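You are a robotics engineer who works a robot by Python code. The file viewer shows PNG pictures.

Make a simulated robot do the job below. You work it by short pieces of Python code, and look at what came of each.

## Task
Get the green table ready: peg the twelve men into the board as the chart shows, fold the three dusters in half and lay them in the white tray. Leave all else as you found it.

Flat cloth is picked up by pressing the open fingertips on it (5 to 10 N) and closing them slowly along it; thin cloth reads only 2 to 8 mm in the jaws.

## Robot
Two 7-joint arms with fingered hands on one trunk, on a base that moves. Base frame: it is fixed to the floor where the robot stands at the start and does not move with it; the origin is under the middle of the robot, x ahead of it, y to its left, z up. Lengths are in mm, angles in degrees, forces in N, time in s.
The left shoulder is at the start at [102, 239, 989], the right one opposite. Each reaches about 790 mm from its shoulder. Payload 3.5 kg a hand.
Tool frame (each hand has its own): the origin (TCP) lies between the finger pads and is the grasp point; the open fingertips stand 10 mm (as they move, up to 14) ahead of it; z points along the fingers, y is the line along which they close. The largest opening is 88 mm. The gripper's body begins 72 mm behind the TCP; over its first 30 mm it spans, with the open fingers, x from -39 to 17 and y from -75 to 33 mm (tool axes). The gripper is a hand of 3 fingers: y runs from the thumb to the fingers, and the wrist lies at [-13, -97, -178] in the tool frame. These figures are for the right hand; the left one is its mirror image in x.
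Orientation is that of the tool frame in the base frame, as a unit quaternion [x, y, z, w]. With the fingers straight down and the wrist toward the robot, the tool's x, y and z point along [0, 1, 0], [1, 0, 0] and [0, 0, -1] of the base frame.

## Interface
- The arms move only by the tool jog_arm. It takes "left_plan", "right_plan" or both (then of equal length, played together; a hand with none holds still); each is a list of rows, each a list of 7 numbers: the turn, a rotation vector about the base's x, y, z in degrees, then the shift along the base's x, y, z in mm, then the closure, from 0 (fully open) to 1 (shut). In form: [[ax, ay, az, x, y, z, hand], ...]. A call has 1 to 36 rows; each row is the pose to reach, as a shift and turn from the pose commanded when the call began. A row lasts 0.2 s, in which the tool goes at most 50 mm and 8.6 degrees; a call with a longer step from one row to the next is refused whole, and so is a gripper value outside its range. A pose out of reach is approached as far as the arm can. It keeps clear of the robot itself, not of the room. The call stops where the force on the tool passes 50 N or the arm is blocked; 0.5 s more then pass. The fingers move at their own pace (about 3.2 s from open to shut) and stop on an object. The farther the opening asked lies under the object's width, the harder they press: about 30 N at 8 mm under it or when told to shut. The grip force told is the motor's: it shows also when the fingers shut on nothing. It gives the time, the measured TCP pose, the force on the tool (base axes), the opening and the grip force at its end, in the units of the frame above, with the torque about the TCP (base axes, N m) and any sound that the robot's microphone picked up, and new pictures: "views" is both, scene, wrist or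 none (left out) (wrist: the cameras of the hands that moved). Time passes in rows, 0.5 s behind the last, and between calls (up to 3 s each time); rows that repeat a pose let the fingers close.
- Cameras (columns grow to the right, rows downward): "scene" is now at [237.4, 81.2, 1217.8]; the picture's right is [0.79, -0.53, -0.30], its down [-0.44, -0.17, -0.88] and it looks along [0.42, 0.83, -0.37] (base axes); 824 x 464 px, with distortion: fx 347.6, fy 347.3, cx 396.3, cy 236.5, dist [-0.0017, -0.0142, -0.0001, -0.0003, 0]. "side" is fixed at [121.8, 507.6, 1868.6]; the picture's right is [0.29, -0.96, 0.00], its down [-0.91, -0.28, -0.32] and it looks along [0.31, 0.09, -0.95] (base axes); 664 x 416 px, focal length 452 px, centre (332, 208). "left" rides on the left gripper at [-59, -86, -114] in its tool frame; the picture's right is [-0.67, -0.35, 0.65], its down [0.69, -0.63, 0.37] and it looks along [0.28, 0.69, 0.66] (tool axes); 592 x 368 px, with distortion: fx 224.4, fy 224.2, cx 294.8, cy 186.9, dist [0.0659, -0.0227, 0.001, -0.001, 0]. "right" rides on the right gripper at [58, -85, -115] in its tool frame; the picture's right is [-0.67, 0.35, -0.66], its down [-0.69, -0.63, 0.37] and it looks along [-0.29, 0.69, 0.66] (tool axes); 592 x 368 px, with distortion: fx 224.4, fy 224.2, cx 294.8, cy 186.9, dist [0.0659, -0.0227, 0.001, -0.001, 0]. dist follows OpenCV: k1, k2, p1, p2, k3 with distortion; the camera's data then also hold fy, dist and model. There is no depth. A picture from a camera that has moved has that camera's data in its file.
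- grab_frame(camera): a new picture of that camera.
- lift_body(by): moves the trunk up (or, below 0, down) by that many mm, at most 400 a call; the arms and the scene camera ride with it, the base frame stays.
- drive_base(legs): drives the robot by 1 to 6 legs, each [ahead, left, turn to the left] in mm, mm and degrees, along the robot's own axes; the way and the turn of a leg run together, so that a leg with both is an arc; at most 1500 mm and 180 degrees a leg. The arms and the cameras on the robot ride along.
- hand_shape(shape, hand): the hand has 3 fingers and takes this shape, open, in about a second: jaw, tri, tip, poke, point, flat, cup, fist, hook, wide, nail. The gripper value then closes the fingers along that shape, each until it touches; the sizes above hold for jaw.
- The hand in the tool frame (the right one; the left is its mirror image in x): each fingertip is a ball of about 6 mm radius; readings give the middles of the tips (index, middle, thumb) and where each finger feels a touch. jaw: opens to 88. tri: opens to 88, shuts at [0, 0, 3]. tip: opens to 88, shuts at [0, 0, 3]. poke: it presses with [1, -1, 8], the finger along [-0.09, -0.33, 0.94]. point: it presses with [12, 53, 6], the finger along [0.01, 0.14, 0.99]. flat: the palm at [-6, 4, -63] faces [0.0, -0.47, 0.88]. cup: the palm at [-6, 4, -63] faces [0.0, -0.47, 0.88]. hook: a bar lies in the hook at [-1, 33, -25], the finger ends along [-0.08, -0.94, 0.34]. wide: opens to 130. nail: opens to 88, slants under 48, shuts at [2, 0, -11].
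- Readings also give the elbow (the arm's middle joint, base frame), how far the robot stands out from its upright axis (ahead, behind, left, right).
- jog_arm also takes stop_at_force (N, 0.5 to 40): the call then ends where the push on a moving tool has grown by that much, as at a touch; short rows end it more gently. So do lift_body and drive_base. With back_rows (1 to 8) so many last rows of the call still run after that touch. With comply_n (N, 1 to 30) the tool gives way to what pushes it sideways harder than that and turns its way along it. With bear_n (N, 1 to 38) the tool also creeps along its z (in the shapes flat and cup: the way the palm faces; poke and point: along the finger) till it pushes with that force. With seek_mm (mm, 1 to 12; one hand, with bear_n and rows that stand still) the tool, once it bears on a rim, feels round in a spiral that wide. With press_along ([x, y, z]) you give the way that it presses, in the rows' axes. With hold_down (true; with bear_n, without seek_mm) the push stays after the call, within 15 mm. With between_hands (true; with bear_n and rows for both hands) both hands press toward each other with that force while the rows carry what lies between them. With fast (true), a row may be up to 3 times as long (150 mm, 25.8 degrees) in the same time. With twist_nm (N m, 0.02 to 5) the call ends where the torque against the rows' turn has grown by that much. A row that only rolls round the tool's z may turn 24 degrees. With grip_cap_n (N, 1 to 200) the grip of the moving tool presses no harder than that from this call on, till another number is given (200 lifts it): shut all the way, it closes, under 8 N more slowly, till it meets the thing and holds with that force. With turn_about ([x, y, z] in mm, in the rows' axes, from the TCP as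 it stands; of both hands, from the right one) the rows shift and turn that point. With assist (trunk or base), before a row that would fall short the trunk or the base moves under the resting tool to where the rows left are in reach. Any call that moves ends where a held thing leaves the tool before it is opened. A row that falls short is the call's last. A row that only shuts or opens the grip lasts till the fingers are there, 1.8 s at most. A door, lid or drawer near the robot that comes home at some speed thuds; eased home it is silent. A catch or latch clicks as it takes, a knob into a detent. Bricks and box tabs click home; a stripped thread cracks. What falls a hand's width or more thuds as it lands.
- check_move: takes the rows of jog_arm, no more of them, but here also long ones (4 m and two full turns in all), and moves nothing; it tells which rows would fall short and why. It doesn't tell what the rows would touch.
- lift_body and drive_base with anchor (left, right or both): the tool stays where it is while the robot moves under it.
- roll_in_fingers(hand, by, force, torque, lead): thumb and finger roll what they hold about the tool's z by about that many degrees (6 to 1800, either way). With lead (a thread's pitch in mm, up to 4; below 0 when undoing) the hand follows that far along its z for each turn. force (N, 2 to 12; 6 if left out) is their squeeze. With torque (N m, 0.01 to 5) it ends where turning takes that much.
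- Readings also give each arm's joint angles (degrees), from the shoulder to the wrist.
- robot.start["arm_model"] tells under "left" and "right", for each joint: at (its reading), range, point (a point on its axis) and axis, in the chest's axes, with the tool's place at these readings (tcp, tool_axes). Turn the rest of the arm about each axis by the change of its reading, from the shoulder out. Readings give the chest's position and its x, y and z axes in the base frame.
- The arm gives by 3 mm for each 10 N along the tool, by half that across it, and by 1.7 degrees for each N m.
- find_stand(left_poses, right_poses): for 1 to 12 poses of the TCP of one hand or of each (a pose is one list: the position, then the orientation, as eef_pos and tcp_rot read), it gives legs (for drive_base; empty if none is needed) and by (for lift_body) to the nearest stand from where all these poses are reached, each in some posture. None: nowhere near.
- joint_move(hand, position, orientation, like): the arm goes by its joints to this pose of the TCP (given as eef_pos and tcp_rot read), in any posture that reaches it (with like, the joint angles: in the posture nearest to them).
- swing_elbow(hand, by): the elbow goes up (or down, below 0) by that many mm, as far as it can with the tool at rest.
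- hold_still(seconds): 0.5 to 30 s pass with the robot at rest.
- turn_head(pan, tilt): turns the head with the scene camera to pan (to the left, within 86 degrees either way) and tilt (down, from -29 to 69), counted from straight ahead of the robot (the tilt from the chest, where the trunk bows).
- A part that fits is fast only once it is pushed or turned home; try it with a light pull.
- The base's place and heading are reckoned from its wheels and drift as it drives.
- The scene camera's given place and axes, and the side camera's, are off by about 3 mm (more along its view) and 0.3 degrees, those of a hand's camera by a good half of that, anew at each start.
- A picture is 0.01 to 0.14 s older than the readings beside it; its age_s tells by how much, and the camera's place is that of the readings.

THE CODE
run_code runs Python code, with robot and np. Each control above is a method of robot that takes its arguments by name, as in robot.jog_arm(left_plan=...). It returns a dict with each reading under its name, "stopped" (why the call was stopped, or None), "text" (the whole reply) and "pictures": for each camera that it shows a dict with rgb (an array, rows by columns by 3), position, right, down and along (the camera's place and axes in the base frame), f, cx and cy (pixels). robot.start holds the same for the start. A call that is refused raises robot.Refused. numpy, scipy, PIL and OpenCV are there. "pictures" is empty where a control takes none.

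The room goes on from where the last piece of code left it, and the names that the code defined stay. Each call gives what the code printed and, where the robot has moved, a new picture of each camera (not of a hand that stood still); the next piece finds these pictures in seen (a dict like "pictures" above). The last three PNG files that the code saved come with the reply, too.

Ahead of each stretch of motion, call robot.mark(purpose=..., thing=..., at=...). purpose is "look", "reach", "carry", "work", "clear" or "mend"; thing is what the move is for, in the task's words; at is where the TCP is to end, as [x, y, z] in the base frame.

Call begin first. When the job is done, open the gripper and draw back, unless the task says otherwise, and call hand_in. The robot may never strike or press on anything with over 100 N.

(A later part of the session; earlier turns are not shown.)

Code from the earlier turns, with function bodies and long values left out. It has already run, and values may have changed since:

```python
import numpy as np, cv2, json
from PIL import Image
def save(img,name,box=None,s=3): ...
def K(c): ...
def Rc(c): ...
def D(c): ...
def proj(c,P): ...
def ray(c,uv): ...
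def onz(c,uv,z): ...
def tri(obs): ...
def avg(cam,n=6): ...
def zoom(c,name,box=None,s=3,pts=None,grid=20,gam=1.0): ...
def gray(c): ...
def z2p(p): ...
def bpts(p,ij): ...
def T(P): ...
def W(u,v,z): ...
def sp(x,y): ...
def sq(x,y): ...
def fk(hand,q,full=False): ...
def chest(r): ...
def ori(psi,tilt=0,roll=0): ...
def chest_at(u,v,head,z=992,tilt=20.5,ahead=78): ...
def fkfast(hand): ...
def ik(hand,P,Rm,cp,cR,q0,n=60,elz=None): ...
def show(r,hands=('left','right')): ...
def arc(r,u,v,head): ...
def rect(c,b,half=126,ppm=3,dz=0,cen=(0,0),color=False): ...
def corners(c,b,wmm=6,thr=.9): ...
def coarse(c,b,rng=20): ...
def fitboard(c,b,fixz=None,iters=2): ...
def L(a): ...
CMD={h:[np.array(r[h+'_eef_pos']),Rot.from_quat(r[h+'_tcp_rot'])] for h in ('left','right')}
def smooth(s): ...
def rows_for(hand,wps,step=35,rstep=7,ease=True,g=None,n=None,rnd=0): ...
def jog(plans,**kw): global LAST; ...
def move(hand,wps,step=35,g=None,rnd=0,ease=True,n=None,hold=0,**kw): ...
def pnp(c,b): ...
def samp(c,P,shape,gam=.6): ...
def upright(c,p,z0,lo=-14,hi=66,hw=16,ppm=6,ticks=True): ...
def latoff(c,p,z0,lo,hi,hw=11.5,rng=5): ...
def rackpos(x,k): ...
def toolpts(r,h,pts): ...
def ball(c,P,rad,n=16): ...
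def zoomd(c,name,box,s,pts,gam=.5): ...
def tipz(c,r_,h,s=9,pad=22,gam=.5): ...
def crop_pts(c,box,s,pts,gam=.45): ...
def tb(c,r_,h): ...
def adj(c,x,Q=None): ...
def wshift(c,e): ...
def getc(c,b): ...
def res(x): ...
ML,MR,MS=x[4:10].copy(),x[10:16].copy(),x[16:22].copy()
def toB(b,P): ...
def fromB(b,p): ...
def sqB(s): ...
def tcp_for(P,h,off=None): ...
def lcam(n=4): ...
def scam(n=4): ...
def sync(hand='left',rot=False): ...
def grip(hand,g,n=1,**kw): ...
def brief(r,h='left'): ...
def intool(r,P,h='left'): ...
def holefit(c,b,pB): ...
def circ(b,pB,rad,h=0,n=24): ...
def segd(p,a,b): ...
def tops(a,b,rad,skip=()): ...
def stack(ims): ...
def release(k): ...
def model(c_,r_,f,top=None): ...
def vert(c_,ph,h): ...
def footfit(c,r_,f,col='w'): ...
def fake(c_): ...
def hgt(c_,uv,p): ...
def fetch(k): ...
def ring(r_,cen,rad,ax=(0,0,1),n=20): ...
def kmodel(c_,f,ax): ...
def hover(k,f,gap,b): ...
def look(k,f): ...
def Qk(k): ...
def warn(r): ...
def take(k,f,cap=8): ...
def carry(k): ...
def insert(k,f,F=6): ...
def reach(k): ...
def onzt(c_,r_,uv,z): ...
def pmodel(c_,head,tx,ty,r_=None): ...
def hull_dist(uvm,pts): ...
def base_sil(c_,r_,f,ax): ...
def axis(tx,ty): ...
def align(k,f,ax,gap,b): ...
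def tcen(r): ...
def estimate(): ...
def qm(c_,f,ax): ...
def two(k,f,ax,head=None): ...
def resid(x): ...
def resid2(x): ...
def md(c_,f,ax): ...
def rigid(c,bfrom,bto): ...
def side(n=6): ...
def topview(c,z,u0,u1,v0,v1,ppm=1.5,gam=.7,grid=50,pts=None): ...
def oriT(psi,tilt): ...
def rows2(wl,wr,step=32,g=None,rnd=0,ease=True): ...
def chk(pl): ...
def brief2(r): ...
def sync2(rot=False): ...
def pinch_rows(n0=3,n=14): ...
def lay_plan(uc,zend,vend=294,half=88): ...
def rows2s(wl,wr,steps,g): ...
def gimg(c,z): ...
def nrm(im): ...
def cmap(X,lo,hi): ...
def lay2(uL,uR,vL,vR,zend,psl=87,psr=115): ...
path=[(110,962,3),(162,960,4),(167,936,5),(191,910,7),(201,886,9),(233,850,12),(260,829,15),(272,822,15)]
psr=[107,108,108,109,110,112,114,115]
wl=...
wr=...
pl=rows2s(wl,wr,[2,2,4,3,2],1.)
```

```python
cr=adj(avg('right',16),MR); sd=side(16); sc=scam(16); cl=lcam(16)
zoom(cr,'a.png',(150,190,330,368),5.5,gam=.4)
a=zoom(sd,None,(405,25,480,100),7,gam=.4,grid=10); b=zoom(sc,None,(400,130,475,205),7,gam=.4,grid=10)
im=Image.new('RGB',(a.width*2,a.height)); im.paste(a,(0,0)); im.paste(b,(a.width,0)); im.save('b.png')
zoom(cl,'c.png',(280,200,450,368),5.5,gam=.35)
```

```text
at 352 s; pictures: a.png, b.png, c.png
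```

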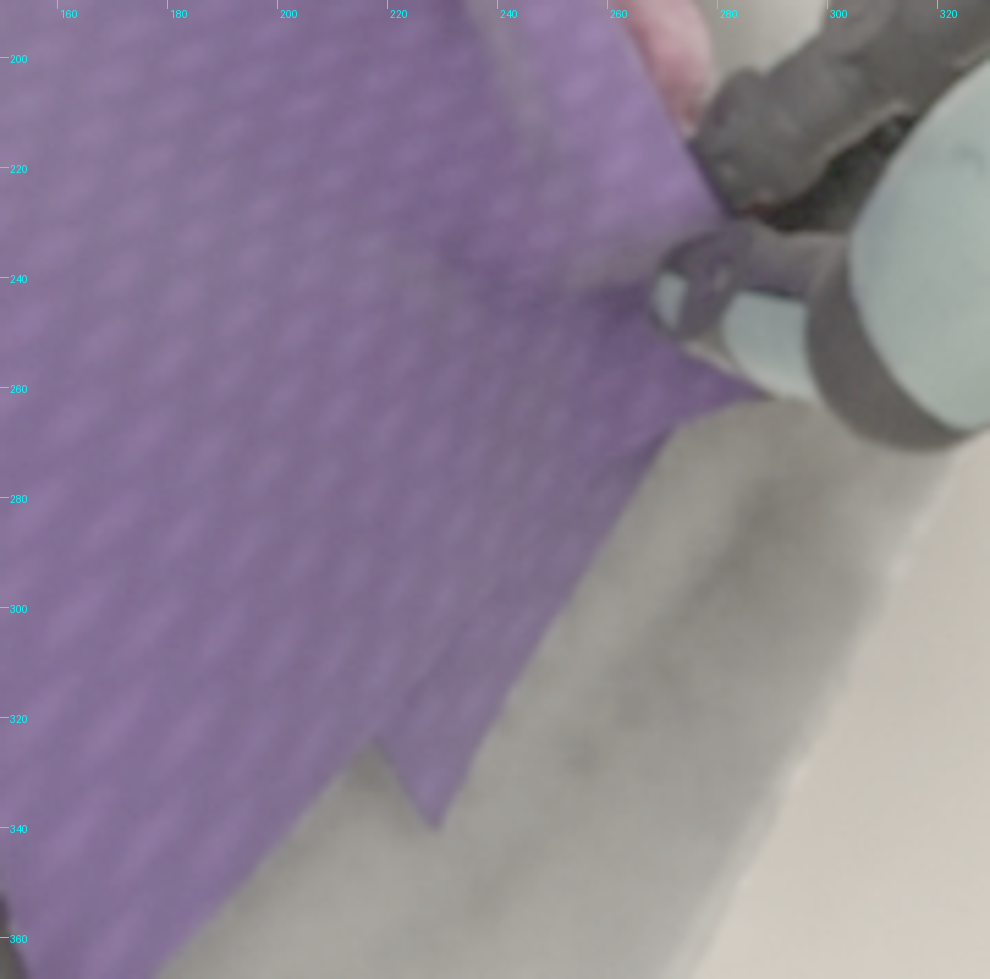

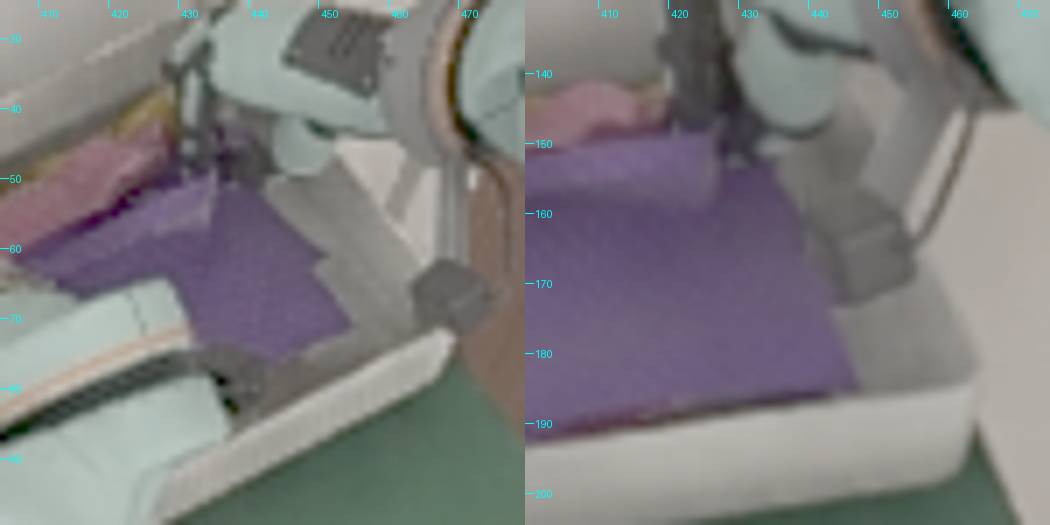

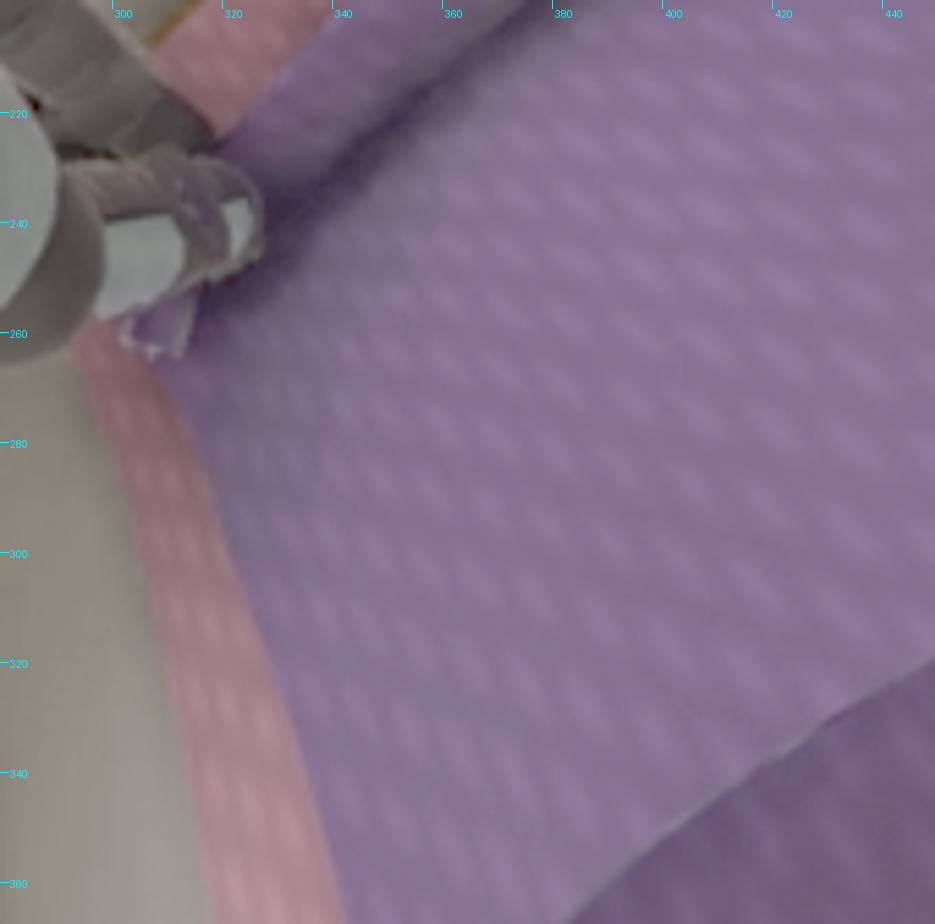

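```python
wl=[(W(654,267,819),oriT(87,15)),(W(654,272,818),oriT(87,15))]
wr=[(W(819,276,818),oriT(108,11)),(W(818,291,819),oriT(103,8))]
pl=rows2s(wl,wr,[3,3],1.)
if chk(pl):
    robot.mark(purpose='carry',thing='purple duster (folded) into the white tray',at=L(wr[-1][0]))
    r=jog(pl); brief2(r); print(r['left_fingertips'],r['right_fingertips'])
    sc=scam(4); cl=lcam(4); cr=adj(avg('right',4),MR)
    topview(cl,786,560,880,130,345,3,gam=.45,grid=20).save('a.png'); topview(cr,786,560,880,130,345,3,gam=.45,grid=20).save('b.png'); zoom(sc,'c.png',(290,110,480,230),5,gam=.5)
```

```text
t 354.0 stop: None []
  left [654.6 272.4 816.7] F [1.5, 0.4, 1.8] w 0.0 g 11.2 touch None elbow [ 408.  -43. 1001.] q4 58.0
  right [818.9 290.8 814.8] F [-2.1, -1.8, -0.2] w 0.0 g 10.9 touch None elbow [943. -98. 937.] q4 68.3
[[-2.2, 1.6, 2.9], [9.6, -2.1, 1.4], [-1.5, -10.1, 2.0]] [[7.2, 1.0, 2.8], [-8.9, 4.8, 1.6], [-0.3, -7.7, 2.5]]
at 354 s; pictures: scene, right, left, side, a.png, b.png, c.png
```

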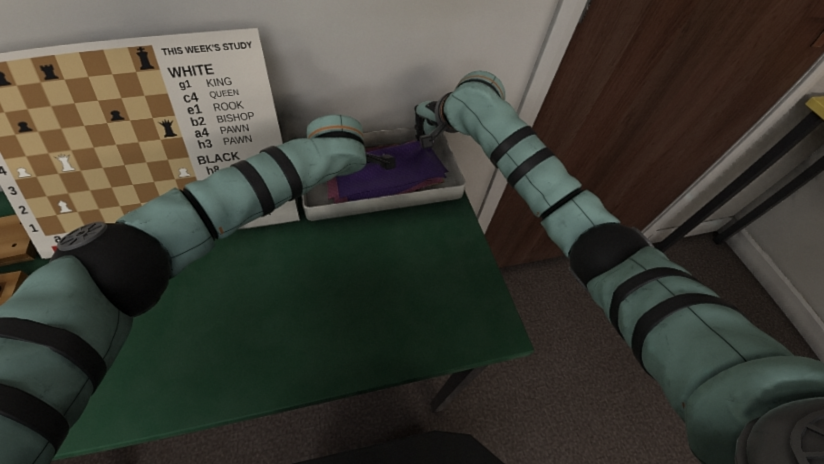

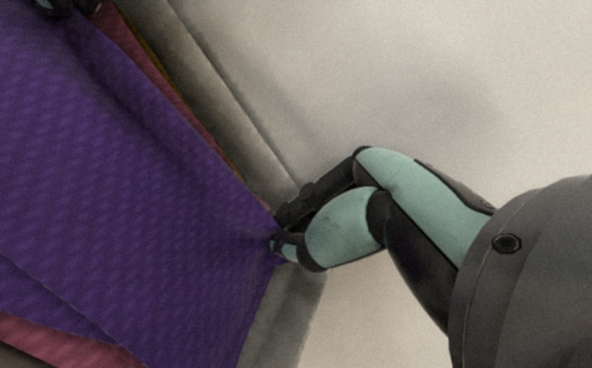

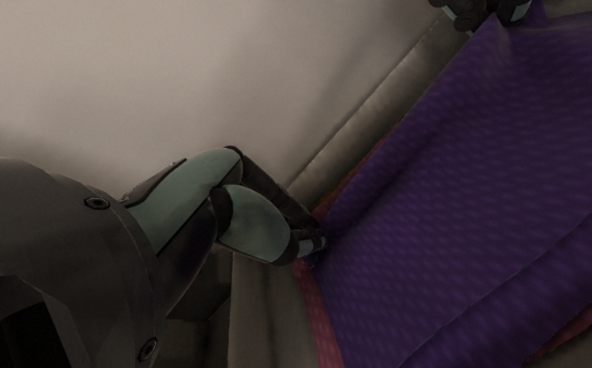

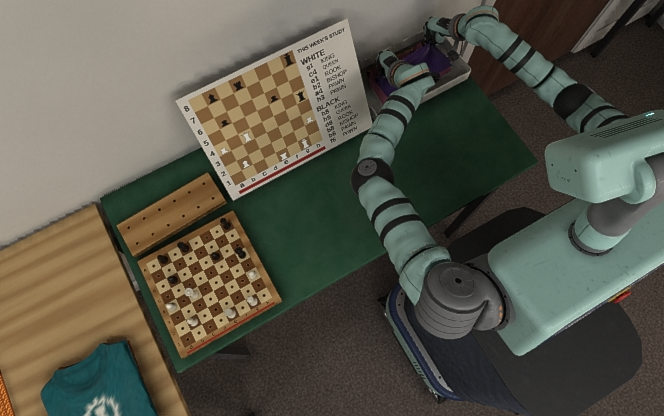

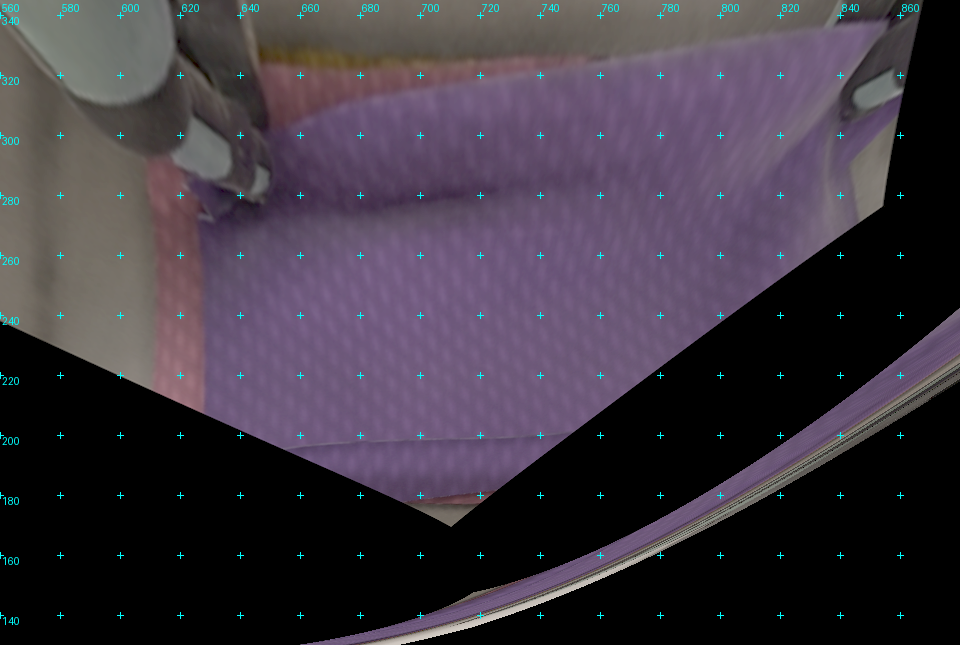

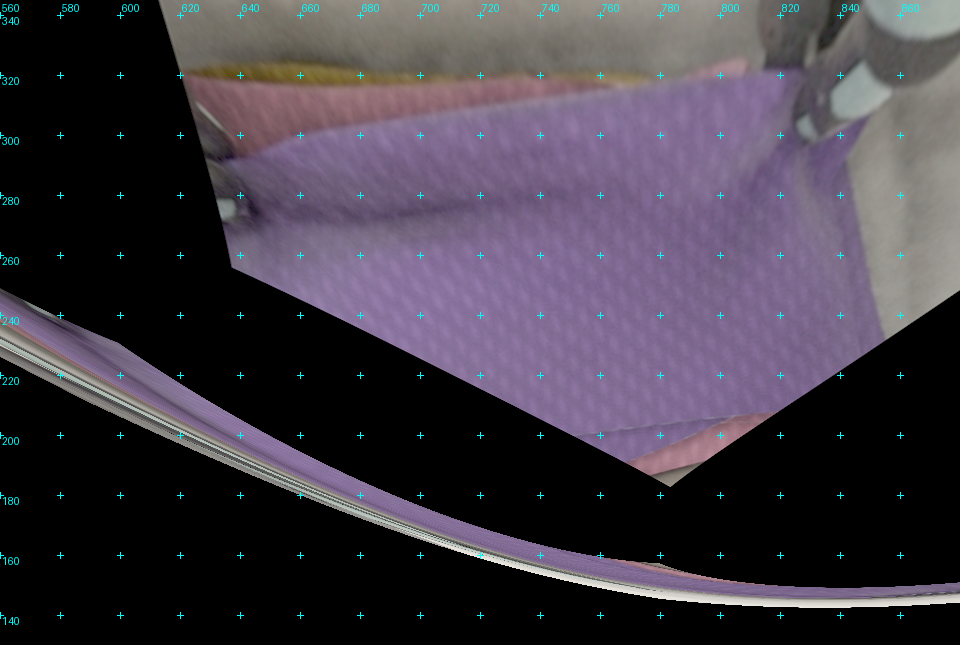

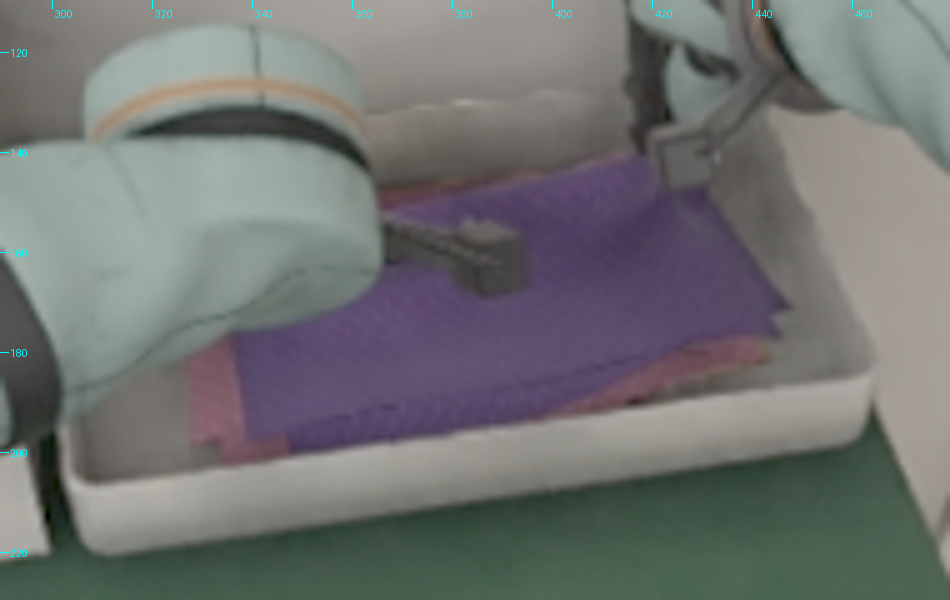

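```python
wl=[(W(654,277,828),oriT(87,15)),(W(654,276,852),oriT(87,14)),(W(648,175,892),oriT(87,8)),(W(560,40,925),oriT(86,3))]
wr=[(W(818,293,828),oriT(103,8)),(W(818,290,852),oriT(103,8)),(W(828,180,892),oriT(106,6)),(W(850,50,925),oriT(110,3))]
g=[.8]*5+list(np.clip(np.linspace(.8,0,11)[1:],0,1))+[0]
pl=rows2s(wl,wr,[2,2,5,7],g)
for h in pl: pl[h]=[[0,0,0,0,0,0,.8]]+pl[h]
if chk(pl):
    robot.mark(purpose='clear',thing='purple duster',at=L(wr[-1][0]))
    r=jog(pl); brief2(r)
    sc=scam(8); cl=lcam(8); cr=adj(avg('right',8),MR); sd=side(10)
    topview(sc,786,550,890,130,350,3,gam=.45,grid=20).save('a.png'); topview(cr,786,550,890,130,350,3,gam=.45,grid=20).save('b.png'); zoom(sd,'c.png',(350,15,485,135),7,gam=.5)
```

```text
t 358.7 stop: None []
  left [560.7  40.3 923.6] F [1.3, -0.9, 1.2] w 82.3 g 0.0 touch None elbow [ 264.  -57. 1019.] q4 129.0
  right [851.2  49.8 921.5] F [0.5, -1.6, -3.1] w 83.0 g 0.0 touch None elbow [1075. -210.  942.] q4 131.6
at 359 s; pictures: scene, right, left, side, a.png, b.png, c.png
```

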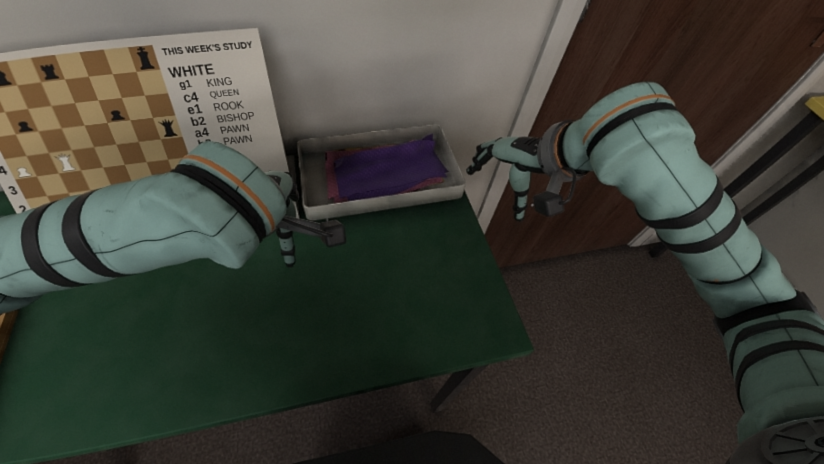

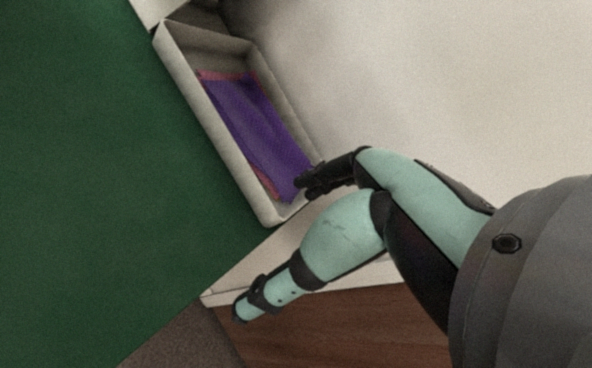

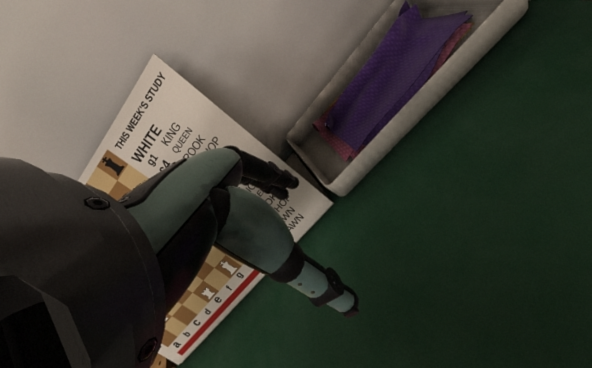

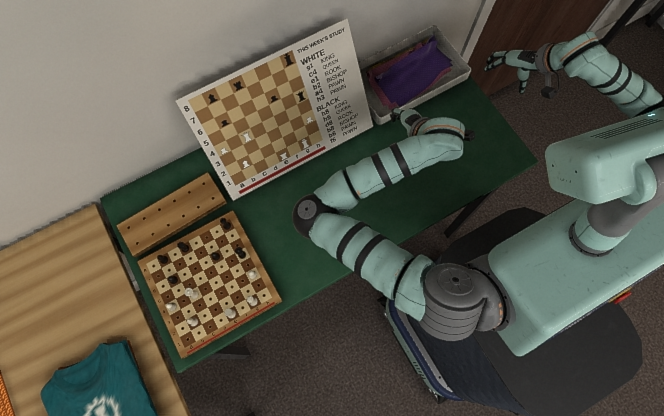

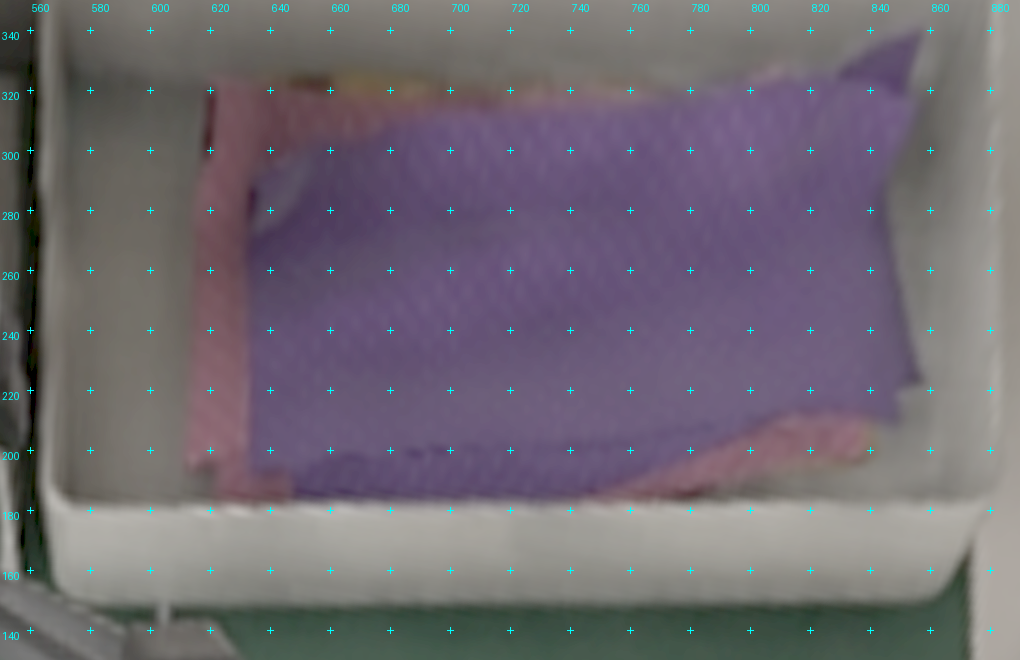

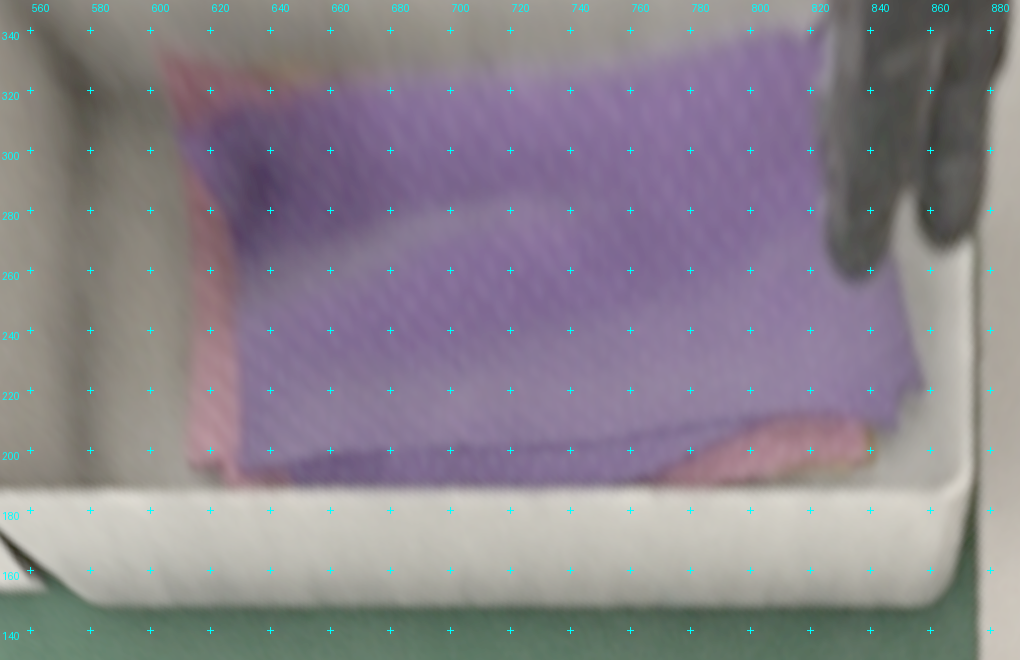

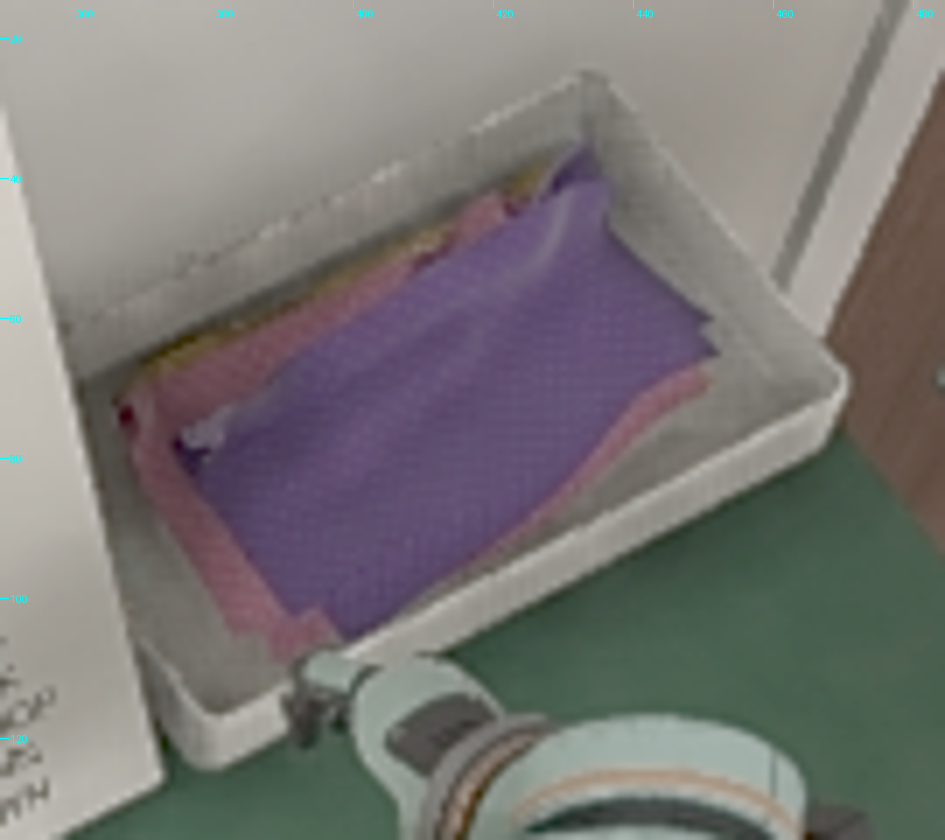

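```python
sd=side(20)
topview(sd,800,-170,170,-160,160,3,gam=.7,grid=1000).save('a.png')
s0=robot.start['pictures']['side']['rgb']; s1=sd['rgb']
a=zoom(s0,None,(80,0,560,380),1.9,grid=0,gam=.8); b=zoom(s1,None,(80,0,560,380),1.9,grid=0,gam=.8)
im=Image.new('RGB',(a.width*2,a.height)); im.paste(a,(0,0)); im.paste(b,(a.width,0)); im.save('b.png')
zoom(sd,'c.png',(125,20,380,365),3.2,grid=0,gam=.8)
```

```text
at 359 s; pictures: a.png, b.png, c.png
```

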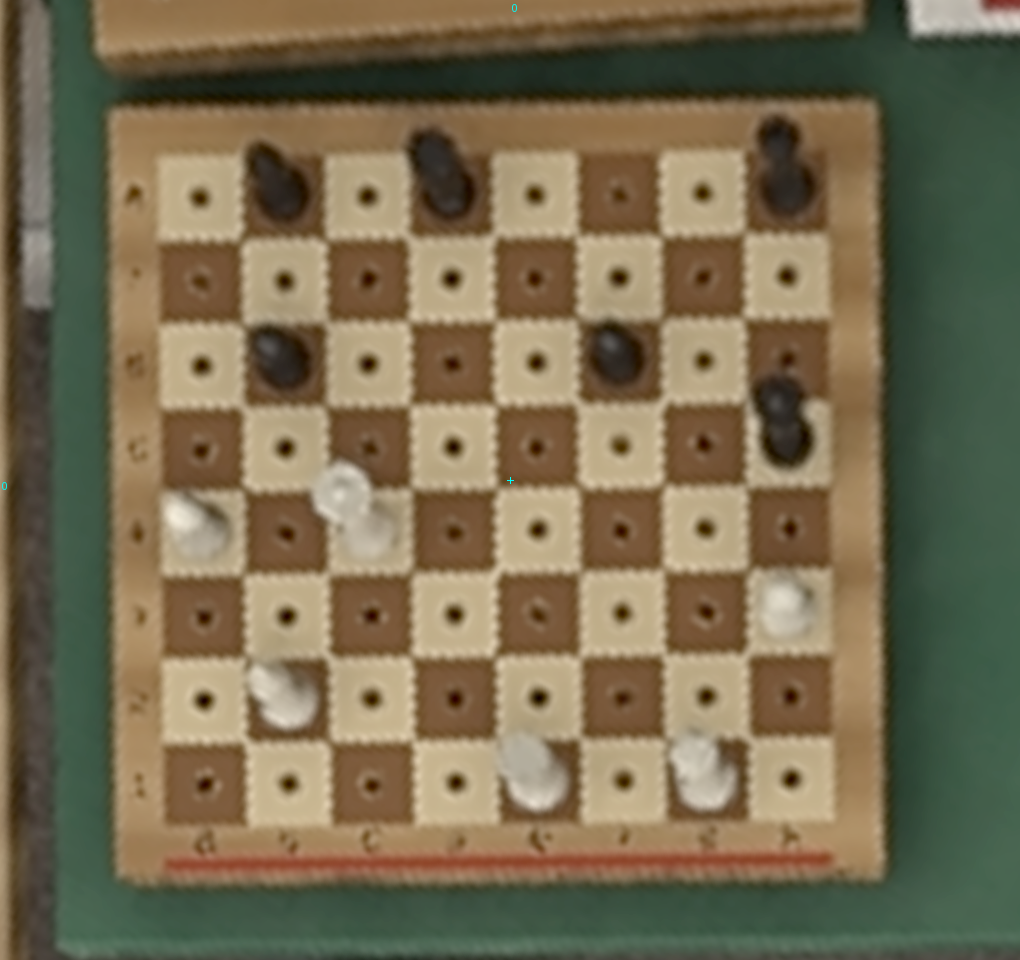

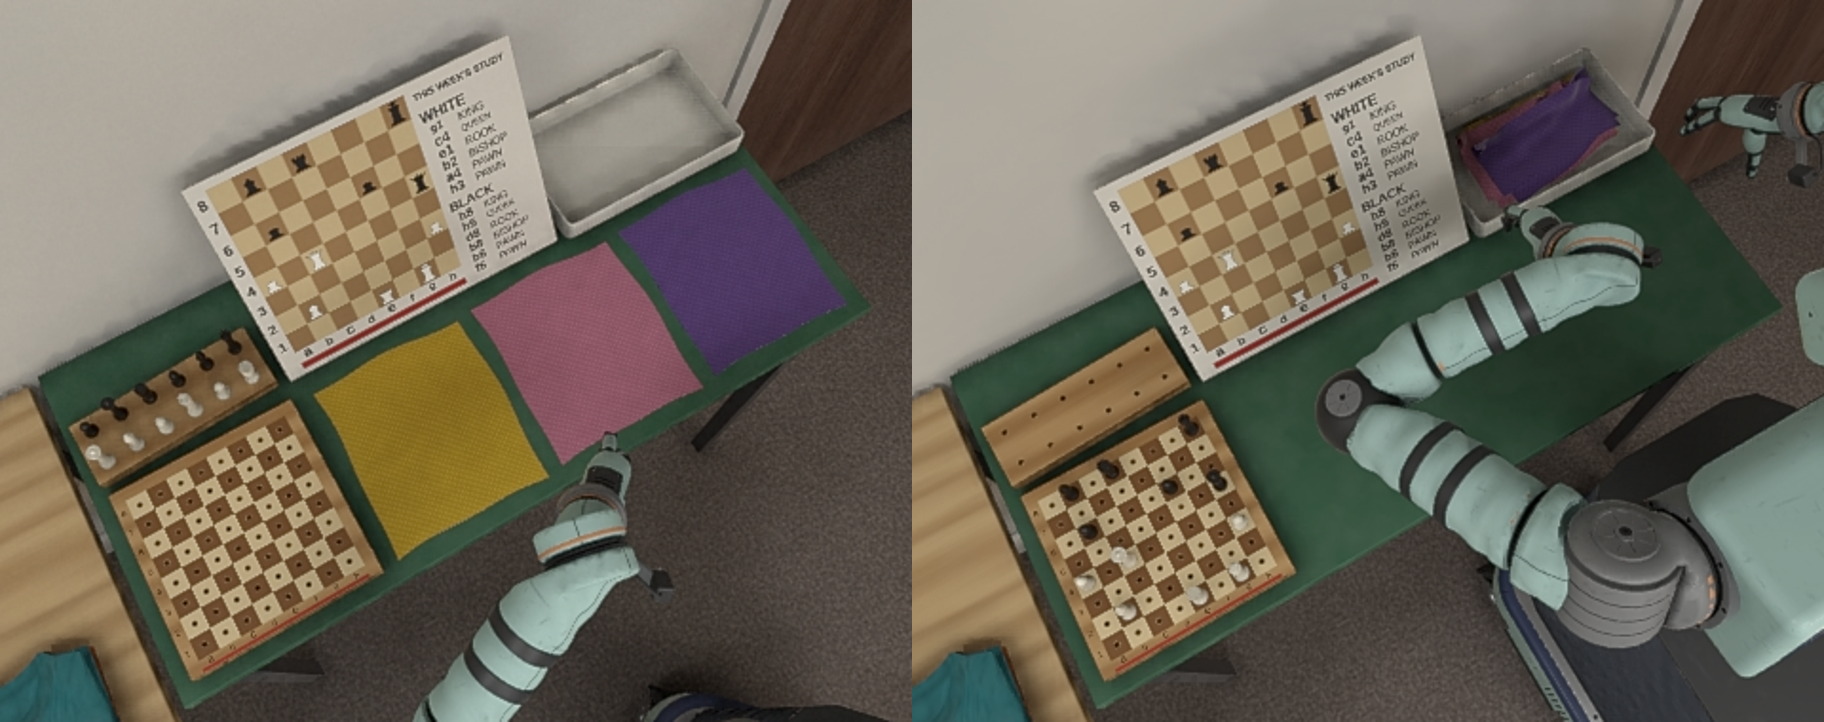

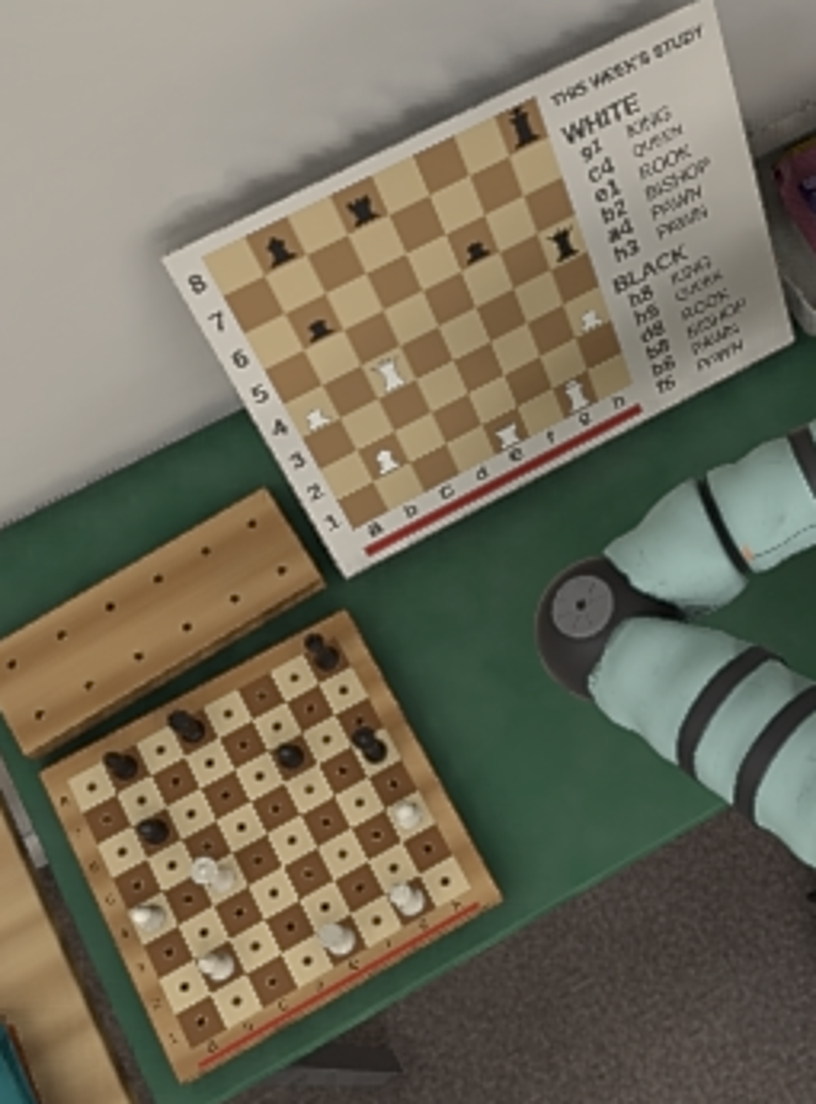

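Request:
hand_in()

```text
Handed in.
```

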